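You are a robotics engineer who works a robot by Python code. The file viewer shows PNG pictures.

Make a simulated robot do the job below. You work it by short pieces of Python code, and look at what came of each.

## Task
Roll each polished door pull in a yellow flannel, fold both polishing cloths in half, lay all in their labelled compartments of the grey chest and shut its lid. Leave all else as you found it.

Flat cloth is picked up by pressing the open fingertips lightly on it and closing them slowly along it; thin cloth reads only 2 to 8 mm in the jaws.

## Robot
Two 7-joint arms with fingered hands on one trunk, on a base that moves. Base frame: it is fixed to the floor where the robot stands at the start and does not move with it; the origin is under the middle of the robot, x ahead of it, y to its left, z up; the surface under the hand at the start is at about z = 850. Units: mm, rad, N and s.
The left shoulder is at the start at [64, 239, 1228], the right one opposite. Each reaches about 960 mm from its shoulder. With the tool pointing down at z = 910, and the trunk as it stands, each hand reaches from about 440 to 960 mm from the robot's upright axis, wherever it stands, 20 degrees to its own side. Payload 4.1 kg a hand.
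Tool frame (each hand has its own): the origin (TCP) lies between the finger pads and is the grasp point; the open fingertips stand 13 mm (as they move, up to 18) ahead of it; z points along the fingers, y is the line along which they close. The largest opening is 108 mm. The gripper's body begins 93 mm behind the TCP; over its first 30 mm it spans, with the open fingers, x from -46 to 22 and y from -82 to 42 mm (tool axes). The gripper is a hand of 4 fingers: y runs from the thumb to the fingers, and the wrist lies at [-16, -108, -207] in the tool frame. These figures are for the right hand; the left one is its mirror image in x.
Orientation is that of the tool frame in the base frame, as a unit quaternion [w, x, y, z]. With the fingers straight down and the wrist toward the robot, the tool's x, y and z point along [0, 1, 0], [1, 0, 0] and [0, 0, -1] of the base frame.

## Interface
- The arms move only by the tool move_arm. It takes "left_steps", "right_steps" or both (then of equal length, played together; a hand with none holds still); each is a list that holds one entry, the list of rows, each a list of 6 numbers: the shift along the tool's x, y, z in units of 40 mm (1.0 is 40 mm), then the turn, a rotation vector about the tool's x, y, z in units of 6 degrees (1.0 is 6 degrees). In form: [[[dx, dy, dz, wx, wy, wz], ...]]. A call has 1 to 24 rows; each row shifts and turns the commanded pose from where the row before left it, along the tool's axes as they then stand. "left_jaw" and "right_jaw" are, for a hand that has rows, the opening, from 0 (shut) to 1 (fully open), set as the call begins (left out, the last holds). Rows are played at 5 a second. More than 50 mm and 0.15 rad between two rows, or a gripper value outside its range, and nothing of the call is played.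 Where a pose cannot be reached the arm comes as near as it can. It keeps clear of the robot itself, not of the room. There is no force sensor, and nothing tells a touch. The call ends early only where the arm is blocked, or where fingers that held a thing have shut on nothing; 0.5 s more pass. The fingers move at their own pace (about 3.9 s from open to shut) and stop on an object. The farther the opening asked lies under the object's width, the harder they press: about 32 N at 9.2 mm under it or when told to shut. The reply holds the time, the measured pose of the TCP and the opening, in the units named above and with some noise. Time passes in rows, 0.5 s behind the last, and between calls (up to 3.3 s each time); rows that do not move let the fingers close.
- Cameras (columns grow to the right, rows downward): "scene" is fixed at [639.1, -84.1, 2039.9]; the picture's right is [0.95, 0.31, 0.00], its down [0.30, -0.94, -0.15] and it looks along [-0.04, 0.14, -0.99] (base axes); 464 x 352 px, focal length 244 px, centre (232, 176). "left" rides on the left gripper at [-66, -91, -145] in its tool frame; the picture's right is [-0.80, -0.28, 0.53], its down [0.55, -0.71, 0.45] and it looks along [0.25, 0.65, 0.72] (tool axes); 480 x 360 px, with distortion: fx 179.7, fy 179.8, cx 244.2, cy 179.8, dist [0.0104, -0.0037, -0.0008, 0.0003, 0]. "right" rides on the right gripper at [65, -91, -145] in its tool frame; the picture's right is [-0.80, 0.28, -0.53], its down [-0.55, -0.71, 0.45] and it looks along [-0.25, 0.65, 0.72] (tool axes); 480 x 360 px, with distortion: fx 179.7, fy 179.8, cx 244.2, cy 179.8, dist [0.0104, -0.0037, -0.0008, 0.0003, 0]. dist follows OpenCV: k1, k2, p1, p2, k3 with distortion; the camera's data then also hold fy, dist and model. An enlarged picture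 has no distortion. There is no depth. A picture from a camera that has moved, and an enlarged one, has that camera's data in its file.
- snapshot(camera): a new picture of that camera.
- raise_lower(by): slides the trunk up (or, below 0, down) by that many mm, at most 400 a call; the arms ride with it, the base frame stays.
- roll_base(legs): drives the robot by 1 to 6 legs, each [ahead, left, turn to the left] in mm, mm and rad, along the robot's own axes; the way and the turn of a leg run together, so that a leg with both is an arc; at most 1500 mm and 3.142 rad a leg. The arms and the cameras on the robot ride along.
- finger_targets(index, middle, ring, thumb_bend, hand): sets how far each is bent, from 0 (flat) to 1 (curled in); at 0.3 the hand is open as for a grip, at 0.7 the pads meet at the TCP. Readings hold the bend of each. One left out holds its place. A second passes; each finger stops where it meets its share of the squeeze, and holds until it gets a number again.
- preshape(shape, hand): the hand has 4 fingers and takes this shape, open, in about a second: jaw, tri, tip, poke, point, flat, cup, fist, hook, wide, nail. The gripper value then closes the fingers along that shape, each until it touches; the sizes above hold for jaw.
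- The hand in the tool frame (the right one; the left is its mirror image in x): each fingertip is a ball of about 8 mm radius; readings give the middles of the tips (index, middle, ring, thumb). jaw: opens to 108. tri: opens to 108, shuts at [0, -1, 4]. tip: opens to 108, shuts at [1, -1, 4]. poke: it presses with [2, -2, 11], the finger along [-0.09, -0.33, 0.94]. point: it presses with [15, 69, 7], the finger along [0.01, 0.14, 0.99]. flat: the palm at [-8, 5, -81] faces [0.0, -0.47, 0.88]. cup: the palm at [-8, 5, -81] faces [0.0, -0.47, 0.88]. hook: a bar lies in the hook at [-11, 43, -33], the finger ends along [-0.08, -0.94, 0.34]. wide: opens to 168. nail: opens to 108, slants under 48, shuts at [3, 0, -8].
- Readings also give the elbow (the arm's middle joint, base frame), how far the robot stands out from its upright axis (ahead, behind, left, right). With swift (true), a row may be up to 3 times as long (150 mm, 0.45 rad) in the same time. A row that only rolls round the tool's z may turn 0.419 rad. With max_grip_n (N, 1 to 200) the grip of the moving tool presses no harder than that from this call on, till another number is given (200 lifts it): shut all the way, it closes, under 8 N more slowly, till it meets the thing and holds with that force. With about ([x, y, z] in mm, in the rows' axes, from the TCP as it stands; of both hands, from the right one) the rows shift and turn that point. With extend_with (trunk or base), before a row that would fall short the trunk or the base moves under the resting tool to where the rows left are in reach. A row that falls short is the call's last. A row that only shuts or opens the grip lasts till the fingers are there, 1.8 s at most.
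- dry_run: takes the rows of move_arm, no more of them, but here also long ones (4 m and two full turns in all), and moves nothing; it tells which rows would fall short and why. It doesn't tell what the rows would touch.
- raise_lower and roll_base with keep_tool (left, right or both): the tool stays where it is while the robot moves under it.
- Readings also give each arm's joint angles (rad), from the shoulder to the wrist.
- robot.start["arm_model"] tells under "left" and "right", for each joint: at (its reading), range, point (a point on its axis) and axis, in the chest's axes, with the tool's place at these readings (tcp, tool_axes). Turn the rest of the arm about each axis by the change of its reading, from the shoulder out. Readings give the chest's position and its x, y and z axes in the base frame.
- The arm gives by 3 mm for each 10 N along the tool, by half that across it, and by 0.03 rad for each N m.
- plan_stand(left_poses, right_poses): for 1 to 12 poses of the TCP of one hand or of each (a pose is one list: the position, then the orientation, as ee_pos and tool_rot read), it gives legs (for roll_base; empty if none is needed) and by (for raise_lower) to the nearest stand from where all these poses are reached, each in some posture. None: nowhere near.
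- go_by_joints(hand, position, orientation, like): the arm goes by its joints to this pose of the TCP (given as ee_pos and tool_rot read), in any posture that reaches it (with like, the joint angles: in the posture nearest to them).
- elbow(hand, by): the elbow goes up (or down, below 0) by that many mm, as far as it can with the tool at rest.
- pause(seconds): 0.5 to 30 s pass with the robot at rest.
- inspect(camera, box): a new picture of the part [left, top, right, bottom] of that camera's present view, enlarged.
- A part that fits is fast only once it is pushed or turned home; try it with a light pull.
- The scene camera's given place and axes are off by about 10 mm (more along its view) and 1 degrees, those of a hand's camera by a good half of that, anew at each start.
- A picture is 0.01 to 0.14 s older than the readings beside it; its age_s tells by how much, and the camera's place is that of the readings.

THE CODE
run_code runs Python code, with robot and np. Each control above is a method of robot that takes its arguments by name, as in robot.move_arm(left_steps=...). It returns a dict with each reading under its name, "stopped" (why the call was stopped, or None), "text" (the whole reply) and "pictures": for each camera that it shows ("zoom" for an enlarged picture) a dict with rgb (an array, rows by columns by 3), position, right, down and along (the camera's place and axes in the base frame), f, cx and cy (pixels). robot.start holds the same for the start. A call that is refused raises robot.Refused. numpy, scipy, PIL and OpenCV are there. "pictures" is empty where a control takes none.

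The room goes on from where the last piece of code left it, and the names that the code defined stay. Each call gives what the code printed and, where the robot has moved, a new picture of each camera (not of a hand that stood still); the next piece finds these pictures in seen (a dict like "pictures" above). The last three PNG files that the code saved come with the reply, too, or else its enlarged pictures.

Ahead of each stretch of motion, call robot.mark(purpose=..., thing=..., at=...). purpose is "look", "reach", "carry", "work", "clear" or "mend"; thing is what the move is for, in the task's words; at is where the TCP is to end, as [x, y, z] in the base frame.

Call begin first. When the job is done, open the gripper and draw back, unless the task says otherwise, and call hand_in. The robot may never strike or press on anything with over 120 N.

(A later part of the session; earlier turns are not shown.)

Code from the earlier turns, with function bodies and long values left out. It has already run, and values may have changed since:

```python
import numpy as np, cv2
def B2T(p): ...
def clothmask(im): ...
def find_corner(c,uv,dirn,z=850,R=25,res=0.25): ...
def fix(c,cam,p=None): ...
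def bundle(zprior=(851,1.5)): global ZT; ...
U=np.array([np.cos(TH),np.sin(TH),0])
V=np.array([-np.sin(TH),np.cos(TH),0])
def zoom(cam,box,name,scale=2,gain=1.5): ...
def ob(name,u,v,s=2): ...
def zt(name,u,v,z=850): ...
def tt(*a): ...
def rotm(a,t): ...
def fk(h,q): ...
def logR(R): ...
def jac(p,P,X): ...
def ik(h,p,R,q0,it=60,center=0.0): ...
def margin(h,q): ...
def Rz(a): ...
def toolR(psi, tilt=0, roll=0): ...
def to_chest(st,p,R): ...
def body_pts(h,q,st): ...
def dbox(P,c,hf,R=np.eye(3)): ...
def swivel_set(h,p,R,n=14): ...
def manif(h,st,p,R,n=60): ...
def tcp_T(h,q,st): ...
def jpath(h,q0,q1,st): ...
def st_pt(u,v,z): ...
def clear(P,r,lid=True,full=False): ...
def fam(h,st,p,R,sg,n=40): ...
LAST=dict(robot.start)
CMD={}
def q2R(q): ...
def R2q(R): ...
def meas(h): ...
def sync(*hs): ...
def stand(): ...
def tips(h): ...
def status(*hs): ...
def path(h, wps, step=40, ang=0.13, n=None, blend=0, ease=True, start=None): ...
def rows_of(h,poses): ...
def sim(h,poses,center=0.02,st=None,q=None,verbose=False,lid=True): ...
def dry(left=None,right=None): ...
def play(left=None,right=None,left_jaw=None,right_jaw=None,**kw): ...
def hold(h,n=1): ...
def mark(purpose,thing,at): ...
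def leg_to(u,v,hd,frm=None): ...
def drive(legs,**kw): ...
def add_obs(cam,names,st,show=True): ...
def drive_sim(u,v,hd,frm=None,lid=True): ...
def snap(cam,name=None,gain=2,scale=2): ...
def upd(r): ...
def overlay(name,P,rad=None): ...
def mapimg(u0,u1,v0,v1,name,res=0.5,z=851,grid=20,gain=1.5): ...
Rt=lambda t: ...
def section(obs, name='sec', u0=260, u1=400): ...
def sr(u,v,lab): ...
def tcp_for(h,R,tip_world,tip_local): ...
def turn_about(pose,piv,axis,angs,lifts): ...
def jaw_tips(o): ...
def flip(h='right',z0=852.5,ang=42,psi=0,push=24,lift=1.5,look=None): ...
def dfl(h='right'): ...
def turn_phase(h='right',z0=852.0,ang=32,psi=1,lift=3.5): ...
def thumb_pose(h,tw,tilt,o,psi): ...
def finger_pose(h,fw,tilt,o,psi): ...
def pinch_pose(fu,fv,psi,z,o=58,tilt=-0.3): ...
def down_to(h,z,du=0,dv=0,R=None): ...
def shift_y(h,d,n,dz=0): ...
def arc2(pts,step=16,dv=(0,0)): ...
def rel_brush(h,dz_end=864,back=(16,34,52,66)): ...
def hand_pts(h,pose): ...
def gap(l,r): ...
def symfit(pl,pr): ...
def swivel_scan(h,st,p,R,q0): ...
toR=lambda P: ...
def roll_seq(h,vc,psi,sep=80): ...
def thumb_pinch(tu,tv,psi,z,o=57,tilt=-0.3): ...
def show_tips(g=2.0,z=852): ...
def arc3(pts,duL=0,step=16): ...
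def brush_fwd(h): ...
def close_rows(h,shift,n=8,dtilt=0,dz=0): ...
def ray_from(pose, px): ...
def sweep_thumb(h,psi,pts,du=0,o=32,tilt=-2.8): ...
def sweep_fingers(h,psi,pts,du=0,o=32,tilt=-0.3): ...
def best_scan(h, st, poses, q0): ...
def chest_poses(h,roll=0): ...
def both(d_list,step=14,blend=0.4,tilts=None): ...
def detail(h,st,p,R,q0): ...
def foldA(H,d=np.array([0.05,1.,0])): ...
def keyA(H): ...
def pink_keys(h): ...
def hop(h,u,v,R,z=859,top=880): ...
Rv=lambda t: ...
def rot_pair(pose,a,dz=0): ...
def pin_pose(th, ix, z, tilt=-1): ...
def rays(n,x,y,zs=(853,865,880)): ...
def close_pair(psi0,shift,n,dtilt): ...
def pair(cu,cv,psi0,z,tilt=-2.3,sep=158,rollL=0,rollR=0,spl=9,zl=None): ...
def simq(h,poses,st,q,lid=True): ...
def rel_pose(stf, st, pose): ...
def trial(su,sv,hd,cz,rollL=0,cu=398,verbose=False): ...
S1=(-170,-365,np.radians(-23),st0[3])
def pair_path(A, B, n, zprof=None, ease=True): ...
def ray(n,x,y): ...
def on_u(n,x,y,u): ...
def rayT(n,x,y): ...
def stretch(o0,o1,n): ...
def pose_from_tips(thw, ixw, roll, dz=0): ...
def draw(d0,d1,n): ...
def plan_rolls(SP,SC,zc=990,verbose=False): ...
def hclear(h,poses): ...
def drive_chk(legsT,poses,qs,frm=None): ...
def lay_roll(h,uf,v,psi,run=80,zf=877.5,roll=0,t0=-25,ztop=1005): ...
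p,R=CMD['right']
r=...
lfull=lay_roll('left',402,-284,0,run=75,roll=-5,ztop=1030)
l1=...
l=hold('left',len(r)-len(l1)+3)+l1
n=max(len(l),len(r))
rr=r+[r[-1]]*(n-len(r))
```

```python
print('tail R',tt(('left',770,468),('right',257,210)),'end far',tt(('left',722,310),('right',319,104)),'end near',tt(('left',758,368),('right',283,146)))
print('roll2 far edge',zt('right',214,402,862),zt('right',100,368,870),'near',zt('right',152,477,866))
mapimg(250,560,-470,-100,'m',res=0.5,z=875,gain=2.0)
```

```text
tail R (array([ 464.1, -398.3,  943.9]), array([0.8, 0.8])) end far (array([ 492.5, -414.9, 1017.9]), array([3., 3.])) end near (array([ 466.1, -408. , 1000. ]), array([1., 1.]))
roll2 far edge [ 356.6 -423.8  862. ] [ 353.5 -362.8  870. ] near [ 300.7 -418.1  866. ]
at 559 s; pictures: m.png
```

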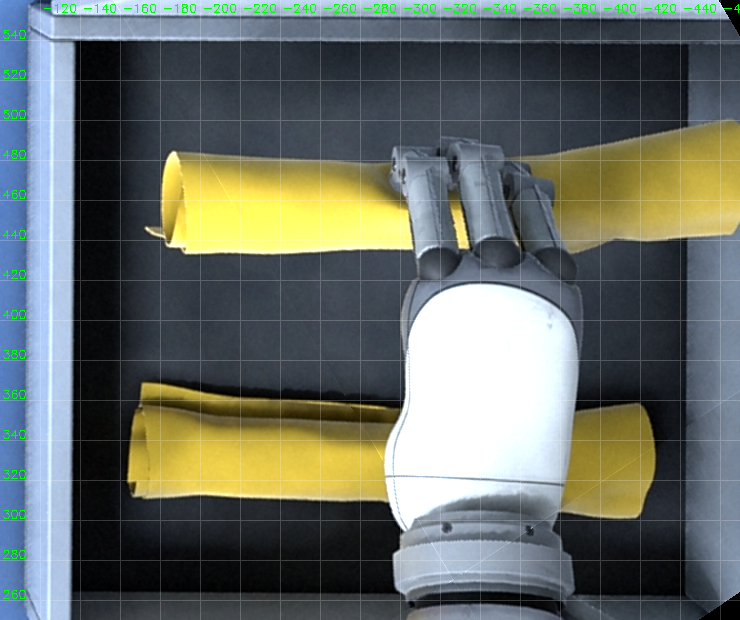

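```python
uf=402; run=75; v=-285
W=[(uf+run,960,-25,-5),(uf+run-6,922,-25,-5),(uf+run*0.74,900,-25,-4),(uf+run*0.42,889,-17,-3),(uf+8,882,-5,-1.5),(uf,878,0,-1)]
W=[(np.array([u,v,z]),toolR(-2,t,ro)) for u,z,t,ro in W]
l=path('left',W[:1],step=30,ease=False)+path('left',W[1:],step=15,ang=0.09,blend=0.4,start=W[0])
sim('left',l,center=0)
mark('carry','rolled door pull',l[-1][0])
play(left=l)
status()
snap('left',gain=2.0); snap('right',gain=2.0)
```

```text
left sim rows 14 err 0.001 min clear 22.0 min margin 0.57 q end [ 0.71  0.17 -0.95  1.53  0.16 -1.36  0.99]
t 562.4 stand [-244.4 -324.2    8.7 1297.2] stopped: None
left [ 402.  -285.7  881.4] cmd-meas [-0.   0.7 -3.4] [0.1 0.1 0.2] open 13.4 [0.64, 0.63, 0.64, 0.67] q [ 0.71  0.17 -0.94  1.54  0.16 -1.37  0.98] elbow [  54.  -29. 1019.] clear 83
right [ 329.9 -561.1 1020. ] cmd-meas [0.1 1.1 0. ] [-0.   0.3 -0.2] open 51.7 [0.51, 0.51, 0.51, 0.52] q [ 1.86  1.3  -2.16  2.15 -2.28  0.98 -1.26] elbow [ 140. -780. 1461.] clear 222
at 563 s; pictures: scene, left, left.png, right.png
```

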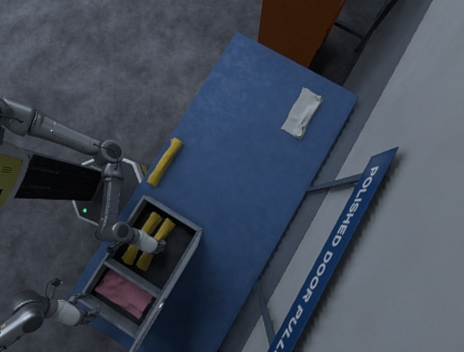

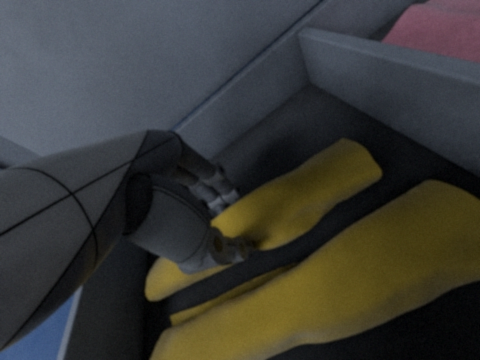

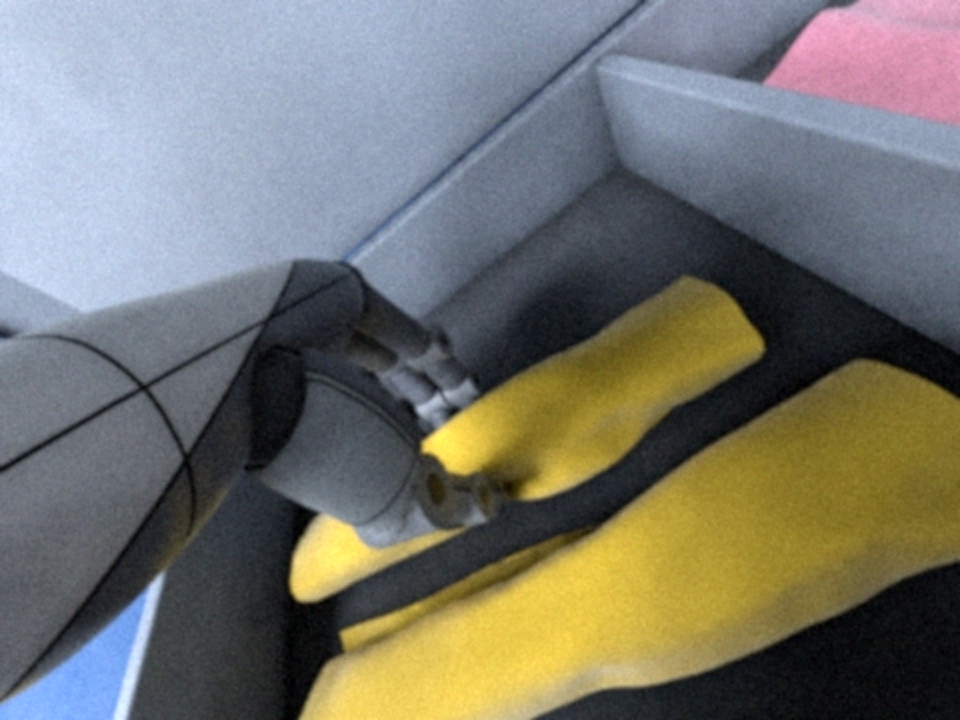

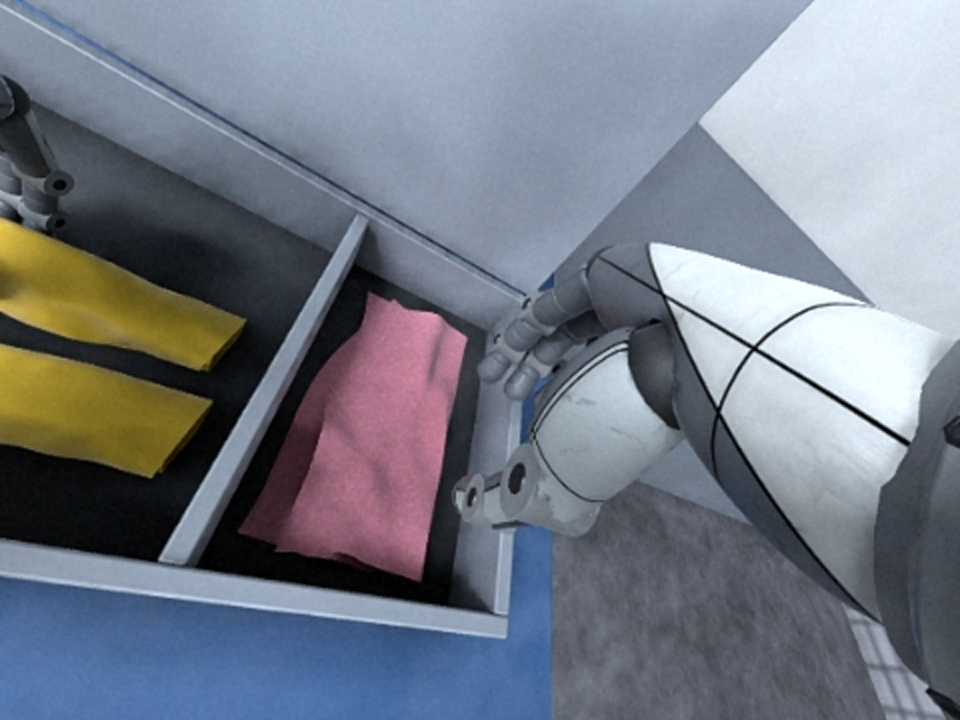

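```python
p,R=CMD['left']; G1=np.array([231,66,870.]); R1=toolR(0)
a=[(p+[0,0,1],R)]*5+path('left',[(p+[0,0,35],R),(p+[-10,25,95],R),(np.array([270,-40,985.]),R1),(G1+[0,0,70],R1)],step=40,blend=0.6,ease=False)
b=path('left',[(G1+[0,0,40],R1),(G1,R1)],step=22,start=a[-1])
q=sim('left',a+b,center=0); print(len(a),len(b),hclear('left',a[9:]))
dry(left=a+b)
```

```text
left sim rows 22 err 0.0 min clear 78.0 min margin 0.23 q end [ 0.08  0.79 -0.45  2.12  0.4  -1.19  0.61]
17 5 39.50296908247549
every row is in reach
left fingertips at the last pose, as now bent (base frame): [[252.0, 0.0, 865.0], [257.0, 19.0, 865.0], [261.0, 37.0, 870.0], [217.0, 20.0, 865.0]]
at 563 s; pictures: scene
```

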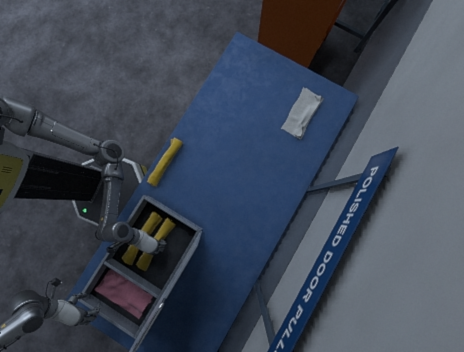

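```python
mark('clear','rolled door pull',a[9][0])
play(left=a[:9],left_jaw=0.47)
mark('reach','rolled door pull',G1)
play(left=a[9:],left_jaw=0.6)
status()
snap('left',gain=1.6); mapimg(160,560,-470,220,'m',res=0.7,z=872,gain=1.8)
```

```text
t 567.5 stand [-245.4 -322.2    8.7 1297.4] stopped: None
left [230.5  65.8 940.3] cmd-meas [ 0.5  0.2 -0.3] [-0.2 -0.   0.2] open 63.0 [0.46, 0.46, 0.46, 0.48] q [ 0.18  0.96 -0.47  2.27  0.51 -1.29  0.75] elbow [-176.  235. 1074.] clear 209
right [ 329.8 -559.9 1020.5] cmd-meas [ 0.2 -0.1 -0.5] [-0.   0.3 -0.2] open 51.7 [0.51, 0.51, 0.51, 0.52] q [ 1.86  1.3  -2.17  2.15 -2.28  0.97 -1.26] elbow [ 140. -780. 1461.] clear 222
Traceback (most recent call last):
  File "code269", line 6, in <module>
    snap('left',gain=1.6); mapimg(160,560,-470,220,'m',res=0.7,z=872,gain=1.8)
                           ~~~~~~^^^^^^^^^^^^^^^^^^^^^^^^^^^^^^^^^^^^^^^^^^^^^
  File "code39", line 8, in mapimg
    return rect(cams,u0,u1,v0,v1,z=z,res=res,grid=grid,name=name,gain=gain)
  File "code4", line 11, in rect
    P=UU[...,None]*U+VV[...,None]*V+z*W
      ~~~~~~~~~~~~~~~~~~~~~~~~~~~~~^~~~
ValueError: setting an array element with a sequence. The requested array has an inhomogeneous shape after 3 dimensions. The detected shape was (5232, 2, 3) + inhomogeneous part.
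at 568 s; pictures: scene, left, left.png
```

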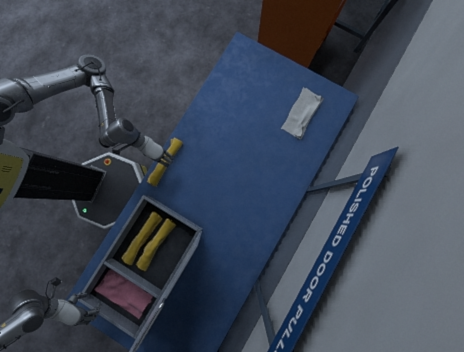

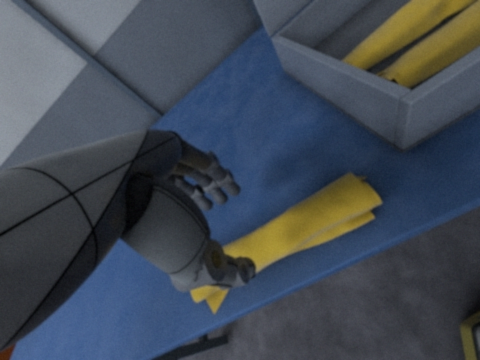

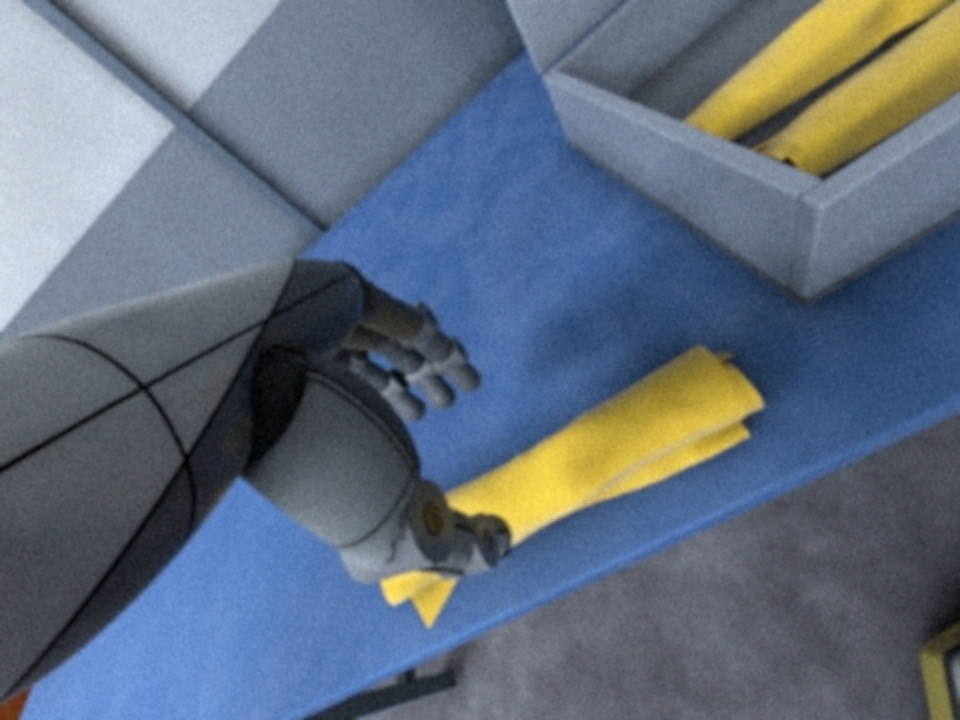

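```python
W=np.array([0,0,1.]); print(U,V)
print('near',zt('left',560,520,868),zt('left',700,430,872),'far',zt('left',530,447,872),zt('left',640,380,872))
mapimg(160,560,-470,220,'m',res=0.7,z=872,gain=1.8)
```

```text
[ 0.97476119 -0.22325012  0.        ] [0.22325012 0.97476119 0.        ]
near [203.6  62.3 868. ] [208.9 -27.5 872. ] far [249.9  60.3 872. ] [250.3 -19.3 872. ]
at 568 s; pictures: m.png
```

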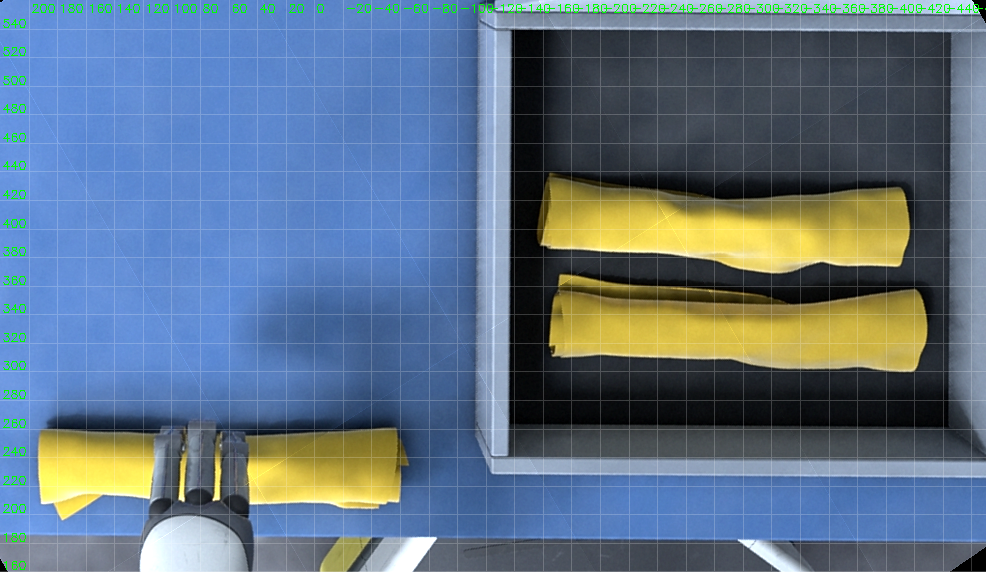

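```python
G1=np.array([229.5,64,870.])
l=path('left',[(G1+[0,0,40],R1),(G1,R1)],step=22)
play(left=l); print(dfl('left'))
play(left=hold('left',9),left_jaw=0.12,max_grip_n=20); status()
l=path('left',[(G1+[0,0,25],R1),(G1+[50,-10,150],toolR(0,-12))],step=22,blend=0.5)
sim('left',l,center=0)
mark('carry','rolled door pull',l[-1][0])
play(left=l); status()
snap('left',gain=1.6); snap('right',gain=1.6); mapimg(200,380,-100,220,'m',res=0.5,z=1020,gain=1.6)
```

```text
[-0.4 -0.5  0.3]
t 572.1 stand [-245.5 -322.5    8.7 1297.4] stopped: None
left [228.7  63.3 871.2] cmd-meas [ 0.8  0.7 -1.2] [-0.2 -0.   0.3] open 17.0 [0.63, 0.63, 0.64, 0.61] q [ 0.11  0.87 -0.54  2.14  0.39 -1.16  0.71] elbow [-193.  212. 1044.] clear 149
right [ 329.8 -560.1 1020.4] cmd-meas [ 0.2  0.1 -0.4] [-0.   0.3 -0.2] open 51.7 [0.51, 0.51, 0.51, 0.52] q [ 1.86  1.3  -2.17  2.15 -2.28  0.97 -1.26] elbow [ 140. -780. 1461.] clear 222
left sim rows 9 err 0.0 min clear 154.0 min margin 0.22 q end [ 0.26  0.92 -0.42  2.3   0.44 -1.26  0.78]
t 574.4 stand [-244.9 -322.1    8.7 1297.6] stopped: None
left [ 279.1   52.9 1021. ] cmd-meas [ 0.4  1.1 -1. ] [0.1 0.1 0. ] open 17.0 [0.63, 0.63, 0.64, 0.61] q [ 0.27  0.93 -0.42  2.32  0.43 -1.28  0.79] elbow [-145.  231. 1077.] clear 242
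right [ 329.9 -559.9 1020.5] cmd-meas [ 0.1 -0.1 -0.5] [-0.   0.3 -0.2] open 51.7 [0.51, 0.51, 0.51, 0.52] q [ 1.86  1.3  -2.17  2.15 -2.28  0.98 -1.26] elbow [ 140. -780. 1461.] clear 222
at 576 s; pictures: scene, left, left.png, right.png, m.png
```

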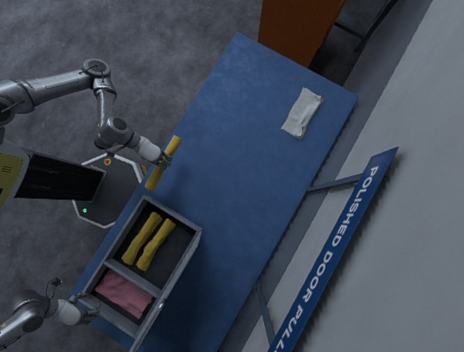

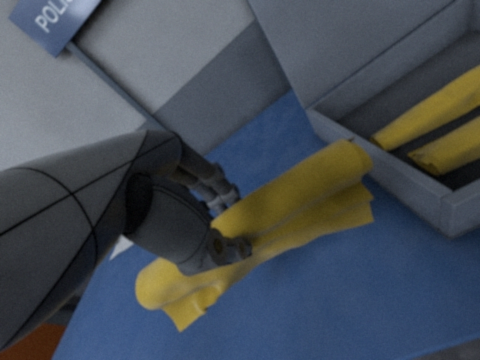

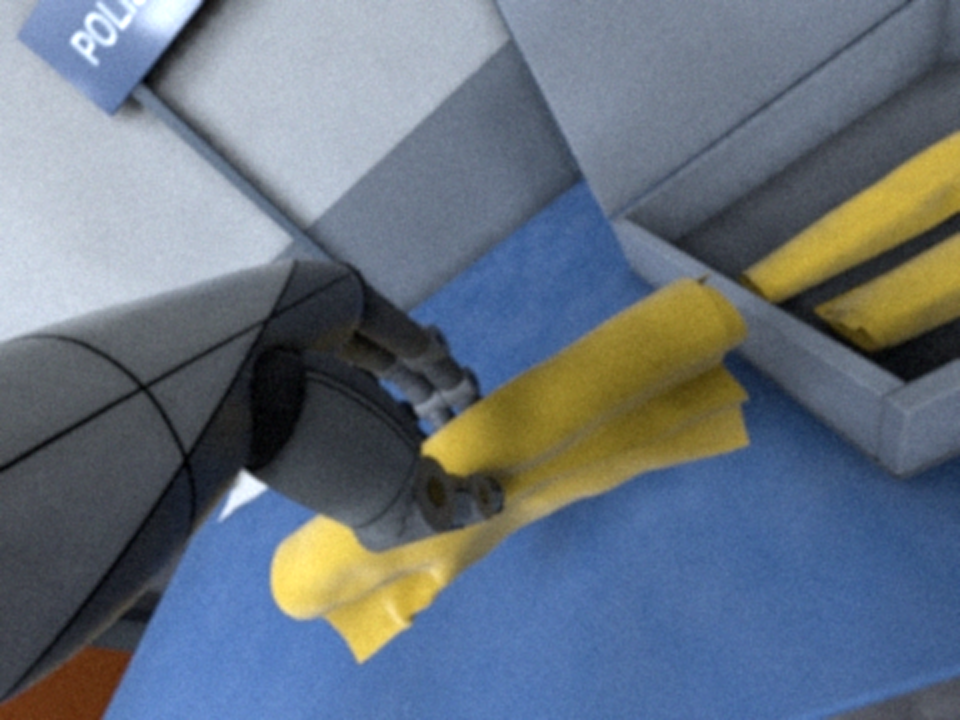

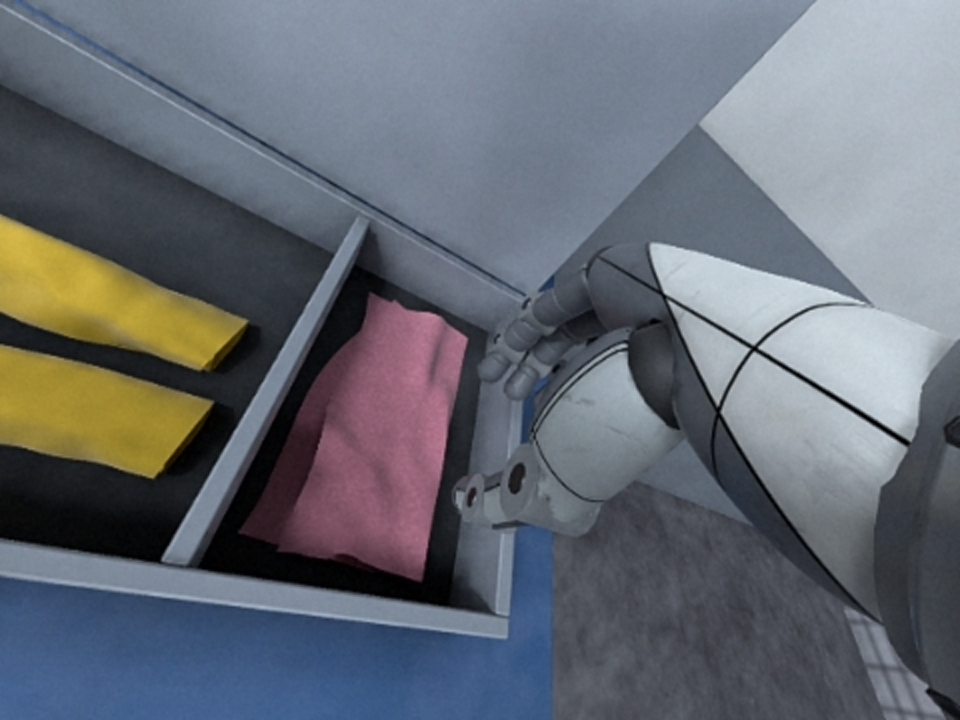

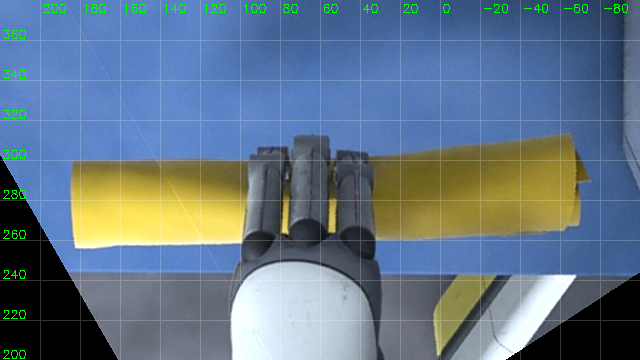

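```python
def on_v(n,x,y,v):
    a,d=rayT(n,x,y); t=(v-a[1])/d[1]; return (a+d*t).round()
print('R tail',on_v('left',748,443,-60),on_v('left',747,400,-62),on_v('left',722,360,-62),on_v('left',745,335,-66))
print('L tail',on_v('left',361,660,175),on_v('left',325,617,183),on_v('left',410,623,150),'mid',on_v('left',560,510,15),on_v('left',650,470,-22))
def far_path(t0,uf=469,u0=503,v=-291,psi=-2):
    Wp=[(u0,1000,t0),(u0,950,t0),(u0,905,t0),(u0-4,893,t0*0.9),(uf+14,885,t0*0.5),(uf+3,880.5,-3),(uf,878.5,0)]
    Wp=[(np.array([u,v,z]),toolR(psi,t)) for u,z,t in Wp]
    a=path('left',[(np.array([400,-150,1025.]),toolR(psi,t0*0.8)),(Wp[0][0]+[-8,0,15],Wp[0][1]),Wp[1]],step=38,blend=0.6,ease=False)
    return a,path('left',Wp[2:],step=13,ang=0.09,blend=0.4,start=Wp[1])
for t0 in(-20,-25,-32):
    a,b=far_path(t0); sim('left',a+b,center=0)
for p_ in (a+b)[::2]: pass
a,b=far_path(-25); sim('left',(a+b)[8:],center=0,verbose=True,q=simq('left',(a+b)[:8],stand(),LAST['left_joint angles'])[0])
```

```text
R tail [273. -60. 914.] [264. -62. 969.] [274. -62. 989.] [ 259.  -66. 1015.]
L tail [237. 175. 970.] [257. 183. 992.] [248. 150. 959.] mid [ 218.   15. 1043.] [  93.  -22. 1271.]
left sim rows 22 err 0.001 min clear 42.0 min margin 0.24 q end [ 0.85  0.09 -0.92  1.23  0.23 -1.22  0.93]
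left sim rows 23 err 0.001 min clear 24.0 min margin 0.23 q end [ 0.84  0.07 -0.89  1.22  0.21 -1.22  0.91]
left sim rows 25 err 0.001 min clear -2.0 min margin 0.23 q end [ 0.82  0.05 -0.85  1.22  0.18 -1.23  0.87]
[ 450. -225. 1020.] [ 0.72  0.3  -0.84  1.76 -0.06 -1.28  0.96] ez 1035 clr 127 0.0
[ 471. -255. 1018.] [ 0.76  0.23 -0.86  1.64 -0.1  -1.24  0.99] ez 1041 clr 112 0.0
[ 490. -282. 1012.] [ 0.8   0.17 -0.88  1.53 -0.14 -1.19  1.03] ez 1047 clr 102 0.0
[ 499. -291.  986.] [ 0.79  0.14 -0.9   1.43 -0.18 -1.11  1.07] ez 1043 clr 92 0.0
[ 503. -291.  950.] [ 0.77  0.13 -0.93  1.35 -0.23 -1.03  1.11] ez 1034 clr 65 0.0
[ 503. -291.  944.] [ 0.76  0.12 -0.93  1.33 -0.24 -1.01  1.12] ez 1032 clr 60 0.0
[ 503. -291.  931.] [ 0.75  0.12 -0.94  1.3  -0.26 -0.98  1.14] ez 1029 clr 50 0.001
[ 503. -291.  918.] [ 0.74  0.11 -0.94  1.27 -0.28 -0.96  1.16] ez 1026 clr 39 0.0
[ 503. -291.  906.] [ 0.73  0.11 -0.95  1.24 -0.3  -0.93  1.18] ez 1023 clr 26 0.0
[ 499. -291.  894.] [ 0.73  0.1  -0.95  1.23 -0.25 -0.94  1.16] ez 1023 clr 24 0.001
[ 491. -291.  889.] [ 0.75  0.1  -0.95  1.25 -0.14 -1.01  1.09] ez 1028 clr 38 0.0
[ 483. -291.  885.] [ 0.77  0.1  -0.94  1.26 -0.03 -1.07  1.03] ez 1033 clr 50 0.0
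[ 477. -291.  883.] [ 0.79  0.09 -0.92  1.26  0.07 -1.14  0.98] ez 1041 clr 63 0.0
[ 472. -291.  880.] [ 0.82  0.08 -0.9   1.24  0.17 -1.2   0.93] ez 1049 clr 73 0.0
[ 469. -291.  878.] [ 0.84  0.07 -0.89  1.22  0.21 -1.22  0.91] ez 1053 clr 77 0.0
left sim rows 15 err 0.001 min clear 24.0 min margin 0.48 q end [ 0.84  0.07 -0.89  1.22  0.21 -1.22  0.91]
at 576 s; pictures: none, as the robot has not moved
```

```python
v=-291; psi=-2; t0=-20
Wp=[(np.array([u,v,z]),toolR(psi,t)) for u,z,t in [(512,1020,t0),(516,955,t0),(503,927,t0),(501,903,t0),(496,892,t0*0.9),(483,885,-10),(472,880.5,-3),(469,878.5,0)]]
a=path('left',[(np.array([330,-20,1045.]),toolR(psi,-14)),(np.array([470,-255,1045.]),toolR(psi,t0)),Wp[0],(Wp[1][0]+[0,0,25],Wp[1][1])],step=38,blend=0.5)
b=path('left',Wp[1:],step=13,ang=0.09,blend=0.3,start=a[-1])
sim('left',a+b,center=0); print(hclear('left',a),gap(a,hold('right',1)).min())
mark('carry','rolled door pull',b[-1][0])
play(left=a); status()
snap('left',gain=2.0); snap('right',gain=2.0)
```

```text
left sim rows 26 err 0.001 min clear 41.0 min margin 0.22 q end [ 0.86  0.1  -0.93  1.23  0.24 -1.22  0.94]
1.861783788114046 134.0
t 579.7 stand [-243.2 -324.1    8.7 1297.1] stopped: None
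left [ 515.9 -290.8  980.3] cmd-meas [ 0.1 -0.2 -0.3] [0. 0. 0.] open 17.0 [0.63, 0.63, 0.64, 0.61] q [ 0.9   0.18 -0.98  1.38 -0.01 -1.14  1.11] elbow [ 105.  -32. 1075.] clear 103
right [ 330.3 -560.8 1020.4] cmd-meas [-0.3  0.8 -0.4] [-0.1  0.2 -0.2] open 51.7 [0.51, 0.51, 0.51, 0.52] q [ 1.86  1.3  -2.16  2.16 -2.28  0.98 -1.26] elbow [ 139. -781. 1462.] clear 223
at 581 s; pictures: scene, left, left.png, right.png
```

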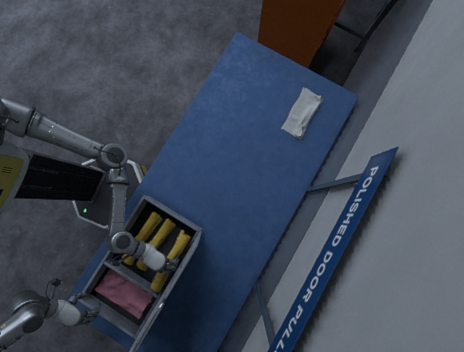

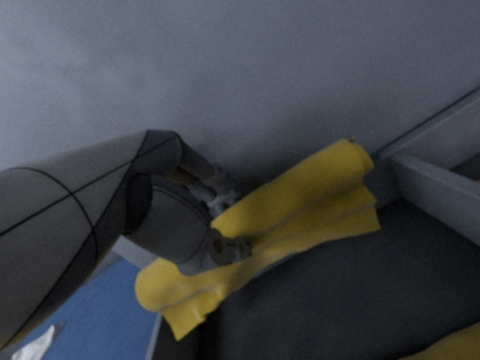

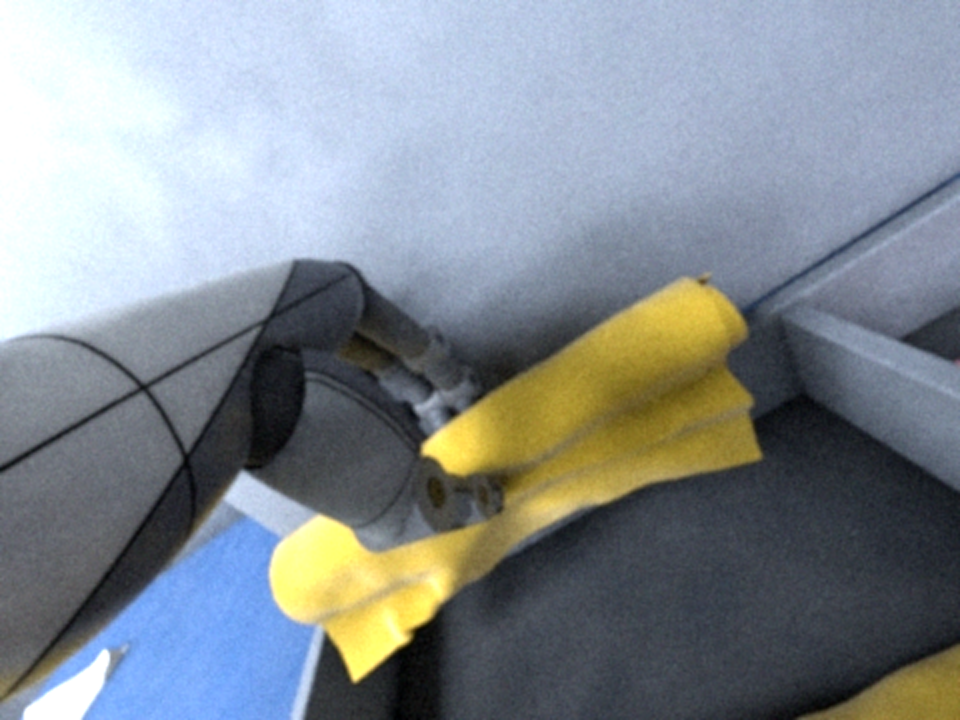

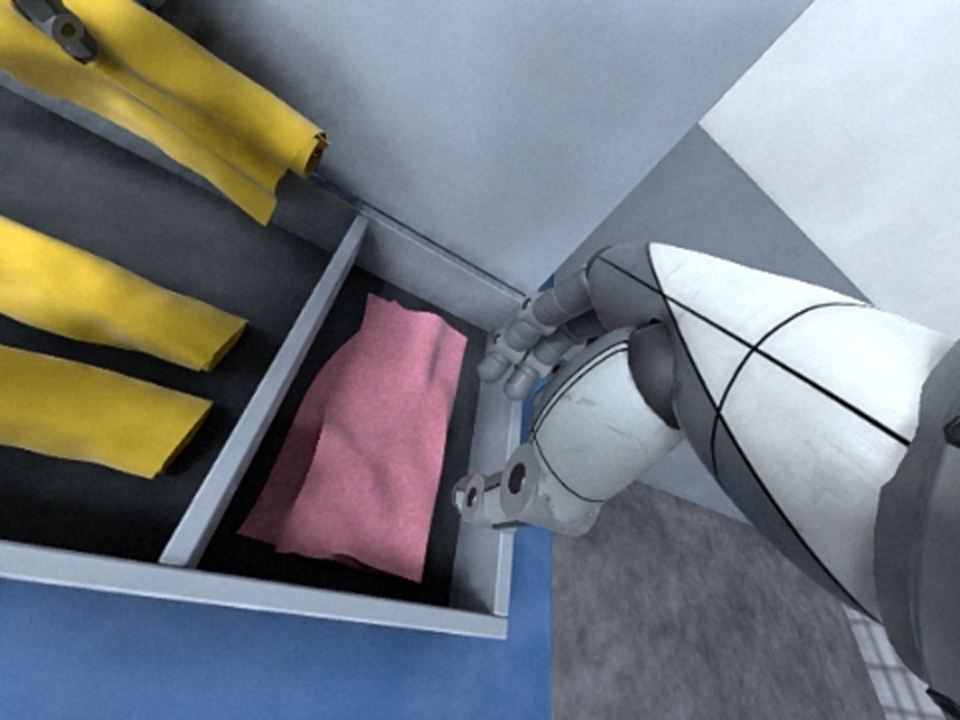

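```python
print('tail R',tt(('left',762,458),('right',265,226)),'crease',tt(('left',753,402),('right',277,197)),'end far',tt(('left',705,277),('right',326,138)))
print('back wall floor corner',tt(('left',803,394),('right',352,262)),'div top back',tt(('left',783,317),('right',360,217)))
zoom('right',(0,0,180,135),'zr',gain=2.0)
```

```text
tail R (array([ 490. , -395.6,  906.2]), array([0.2, 0.2])) crease (array([ 490.2, -401.4,  940.9]), array([0.2, 0.2])) end far (array([ 521.3, -416.6,  984.1]), array([0.9, 0.9]))
back wall floor corner (array([ 557.1, -459.8,  840.2]), array([3., 3.])) div top back (array([ 543.1, -453.9,  918. ]), array([0.1, 0.1]))
at 584 s; pictures: zr.png
```

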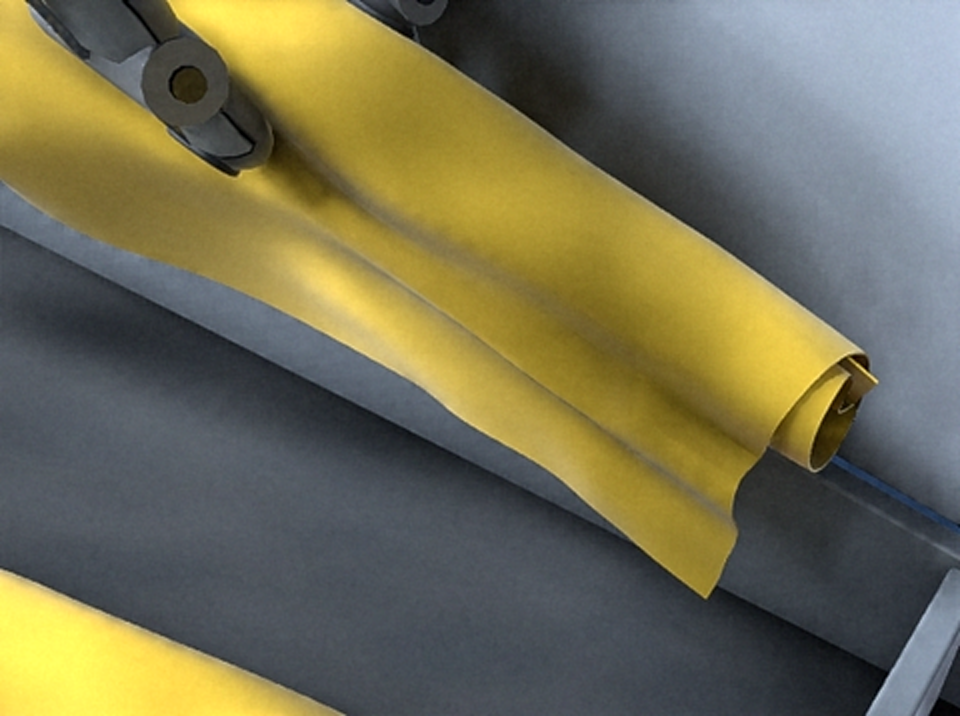

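```python
Wp=[(np.array([u,v,z]),toolR(psi,t)) for u,z,t in [(516,958,t0),(504,930,t0),(500,910,t0),(480,905,-17),(463,900,-11),(465,888,-5),(468,879,0)]]
b=path('left',Wp,step=12,ang=0.09,blend=0.3)
sim('left',b,center=0); print(len(b))
play(left=b); status()
snap('left',gain=2.0); snap('right',gain=2.0)
```

```text
left sim rows 13 err 0.001 min clear 50.0 min margin 0.53 q end [ 0.88  0.13 -0.99  1.26  0.28 -1.22  0.99]
13
t 590.4 stand [-243.5 -324.2    8.7 1297.7] stopped: None
left [ 467.2 -290.8  879.5] cmd-meas [ 0.8 -0.2 -0.5] [-0.2 -0.3  0.1] open 17.2 [0.63, 0.63, 0.64, 0.61] q [ 0.87  0.12 -0.97  1.27  0.26 -1.24  0.98] elbow [  97.  -53. 1062.] clear 84
right [ 330.2 -560.7 1020.5] cmd-meas [-0.2  0.7 -0.5] [-0.   0.3 -0.2] open 51.7 [0.51, 0.51, 0.51, 0.52] q [ 1.86  1.3  -2.16  2.16 -2.28  0.98 -1.25] elbow [ 140. -780. 1462.] clear 223
at 591 s; pictures: scene, left, left.png, right.png
```

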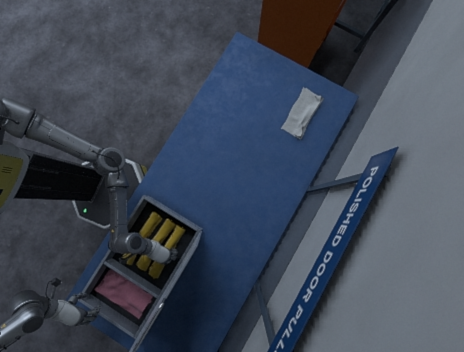

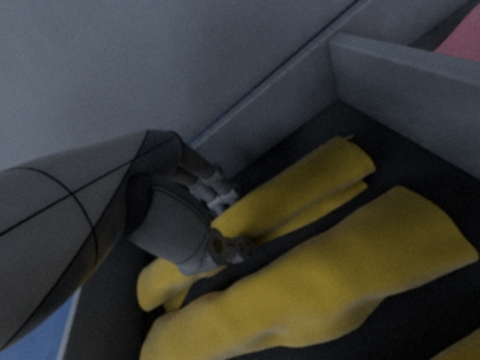

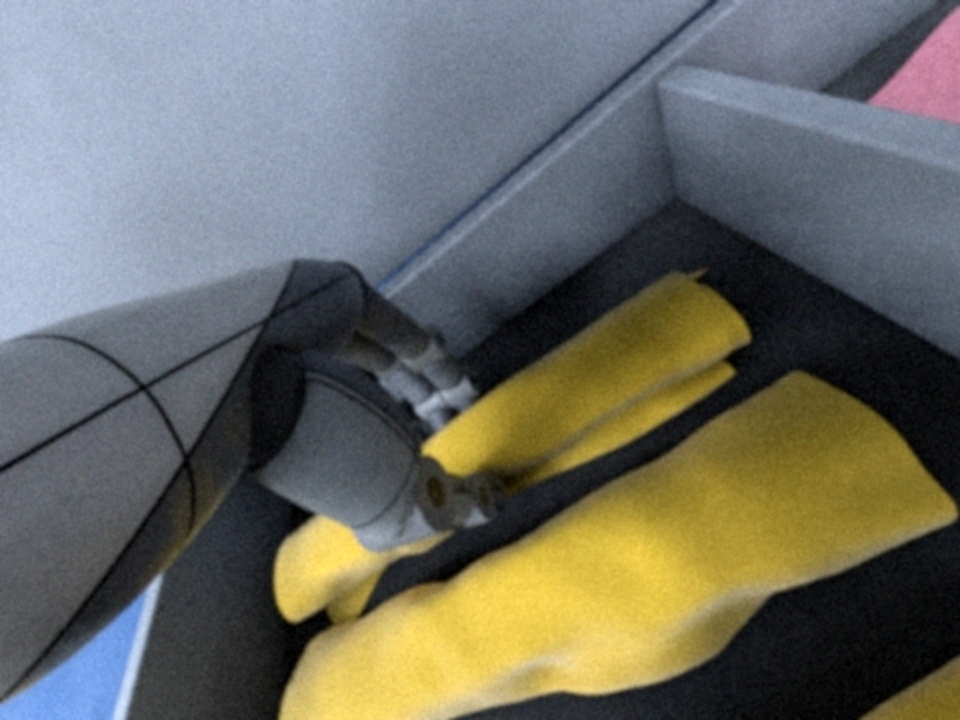

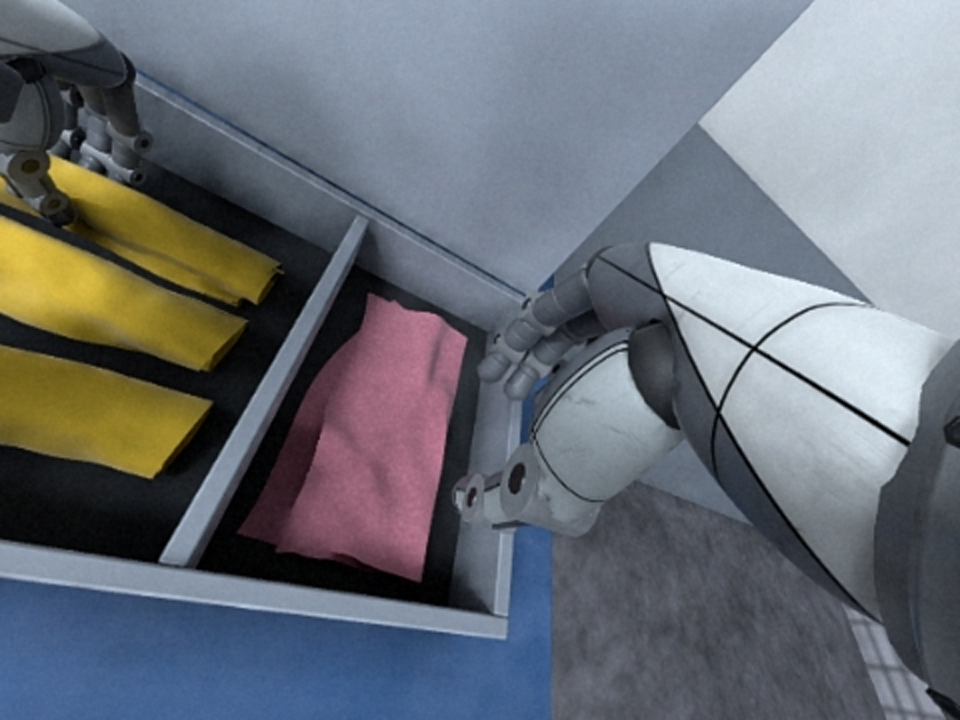

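```python
mapimg(600,790,470,790,'m',res=0.35,z=855,gain=1.25)
```

```text
at 594 s; pictures: m.png
```

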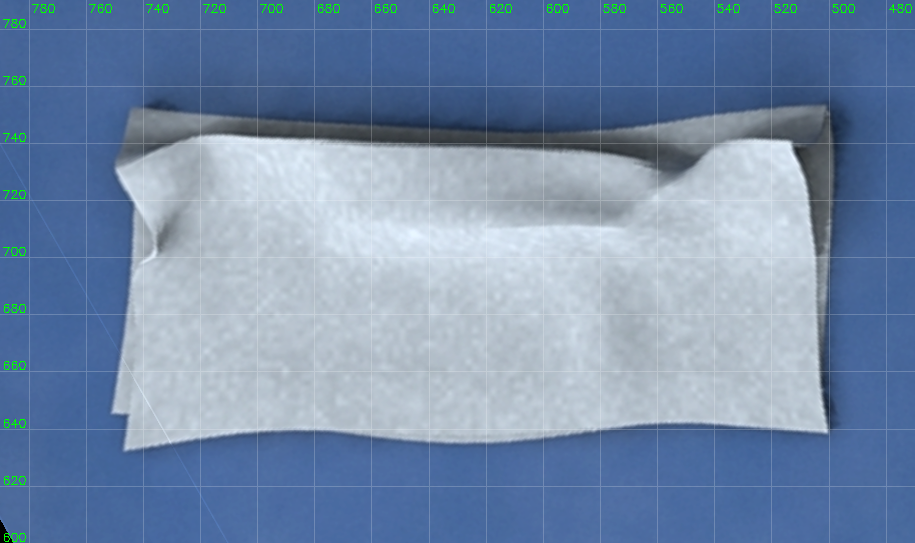

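```python
st0=stand(); SEP=158
def trial_white(su,sv,hd):
    sw=(su,sv,np.radians(hd),st0[3]); res={}
    hov=pair(450,610,0,1000,tilt=0); pick=pair(737,627,0,861,tilt=0); up=pair(700,627,0,985,tilt=-2)
    cB=rel_pose(S1,sw,(np.array([397,-492,1045.]),np.eye(3)))[0]; pB=-90+np.degrees(sw[2]-S1[2])
    l2,r2=pair_path((700,627,0,985,-2,0),(cB[0],cB[1],pB,1045,-2,6),14)
    for k,h in enumerate(('left','right')):
        a=rel_pose(sw,st0,hov[k]); p,R=CMD[h]
        ps=path(h,[(np.r_[p[:2],max(p[2],990)],R),a],step=35)
        q,o1=simq(h,ps,st0,LAST[h+'_joint angles'])
        q,o2=simq(h,path(h,[pick[k],up[k]],start=hov[k],step=40),sw,q)
        q,o3=simq(h,(l2,r2)[k],sw,q)
        seq=[pair(397,v_,-90,z_,rollL=6,rollR=6,tilt=-2)[k] for v_,z_ in[(-492,1045),(-492,1000),(-492,970),(-540,930),(-583,903)]]
        q,o4=simq(h,seq,S1,q)
        res[h]=[tuple(float(x) for x in o) for o in(o1,o2,o3,o4)]+[a[0].round().tolist()]
    return res
S1=(-173,-367,np.radians(-23),st0[3])
for sw in [(-70,600,0),(-70,500,8),(-70,400,16),(-40,400,16),(-20,330,22)]:
    r_=trial_white(*sw); print(sw); print('  L',r_['left']); print('  R',r_['right'])
```

```text
(-70, 600, 0)
  L [(0.001, 91.0, 0.18), (0.0, 132.0, 0.24), (0.001, 185.0, 0.65), (0.0, 41.0, 0.65), [257.0, -157.0, 1000.0]]
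  R [(0.0, 202.0, 0.33), (0.0, 134.0, 0.48), (0.001, 246.0, 0.46), (0.001, 97.0, 0.42), [281.0, -314.0, 1000.0]]
(-70, 500, 8)
  L [(0.0, 91.0, 0.22), (0.001, 129.0, 0.28), (0.001, 188.0, 0.65), (0.0, 41.0, 0.65), [274.0, -129.0, 1000.0]]
  R [(0.0, 204.0, 0.34), (0.001, 134.0, 0.53), (0.001, 247.0, 0.43), (0.001, 97.0, 0.43), [276.0, -287.0, 1000.0]]
(-70, 400, 16)
  L [(0.0, 91.0, 0.32), (0.005, 134.0, 0.33), (0.001, 257.0, 0.63), (0.0, 41.0, 0.63), [309.0, -103.0, 1000.0]]
  R [(0.0, 202.0, 0.36), (0.001, 134.0, 0.57), (0.001, 248.0, 0.38), (0.001, 97.0, 0.38), [289.0, -260.0, 1000.0]]
(-40, 400, 16)
  L [(0.001, 91.0, 0.23), (0.001, 132.0, 0.29), (0.001, 195.0, 0.65), (0.0, 41.0, 0.65), [279.0, -100.0, 1000.0]]
  R [(0.0, 208.0, 0.33), (0.0, 134.0, 0.57), (0.001, 249.0, 0.36), (0.001, 97.0, 0.36), [259.0, -256.0, 1000.0]]
(-20, 330, 22)
  L [(0.001, 91.0, 0.29), (0.0, 134.0, 0.35), (0.001, 207.0, 0.65), (0.0, 41.0, 0.65), [296.0, -83.0, 1000.0]]
  R [(0.0, 209.0, 0.34), (0.0, 134.0, 0.65), (0.001, 246.0, 0.33), (0.001, 97.0, 0.33), [260.0, -237.0, 1000.0]]
at 594 s; pictures: none, as the robot has not moved
```

```python
SW=(-55,440,np.radians(12),st0[3]); hov=pair(480,615,0,1000,tilt=0)
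tgl=rel_pose(SW,st0,hov[0]); tgr=rel_pose(SW,st0,hov[1]); print(tgl[0].round(),tgr[0].round())
p,R=CMD['left']
l=[(p+[0,0,0.5],R)]*5+path('left',[(p+[0,0,35],R),(p+[-25,15,100],R),tgl],step=36,blend=0.6)
r=hold('right',8)+path('right',[tgr],n=len(l)-7)
print(len(l),gap(l,r),hclear('left',l[9:]),hclear('right',r)); ql=sim('left',l,center=0); qr=sim('right',r,center=0)
legs=drive_chk([(-55,440,12)],{'left':l[-1],'right':r[-1]},{'left':ql,'right':qr})
```

```text
[ 305. -101. 1000.] [ 296. -259. 1000.]
16 [172. 172. 172. 172. 172. 168. 151. 137. 122. 106.  93.  80.  69.  59.
  51.  31.  14.] 44.961646440171535 62.0
left sim rows 16 err 0.001 min clear 79.0 min margin 0.31 q end [ 0.58  0.67 -0.69  2.21  0.54 -1.54  0.75]
right sim rows 17 err 0.0 min clear 201.0 min margin 0.36 q end [ 1.82  0.57 -1.88  1.91 -2.14  1.14 -1.13]
(-55, 440, 12) [139 199  64  62]
at 594 s; pictures: none, as the robot has not moved
```

```python
mark('clear','rolled door pull',l[9][0])
play(left=l[:9],right=r[:9],left_jaw=0.45)
mark('reach','white polishing cloth',l[-1][0])
play(left=l[9:],right=r[9:],left_jaw=0.31,right_jaw=0.31)
mark('reach','white polishing cloth',[480,694,1000])
drive([leg_to(-55,440,12)])
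status()
mapimg(230,580,-660,-100,'m',res=0.6,z=875,gain=1.9); snap('left',gain=1.4); snap('right',gain=1.4)
```

```text
t 604.6 stand [ -45.5  444.2   12.1 1296.8] stopped: None
left [ 489.7  696.3 1001.3] cmd-meas [0. 0. 0.] [0. 0. 0.] open 35.5 [0.58, 0.58, 0.57, 0.56] q [ 0.59  0.68 -0.7   2.22  0.54 -1.55  0.77] elbow [ 157.  938. 1061.] clear 144
right [ 488.9  539.3 1000.9] cmd-meas [0. 0. 0.] [0. 0. 0.] open 30.9 [0.57, 0.58, 0.57, 0.59] q [ 1.82  0.58 -1.87  1.94 -2.15  1.15 -1.13] elbow [ 456.  265. 1427.] clear 276
at 605 s; pictures: scene, right, left, m.png, left.png, right.png
```

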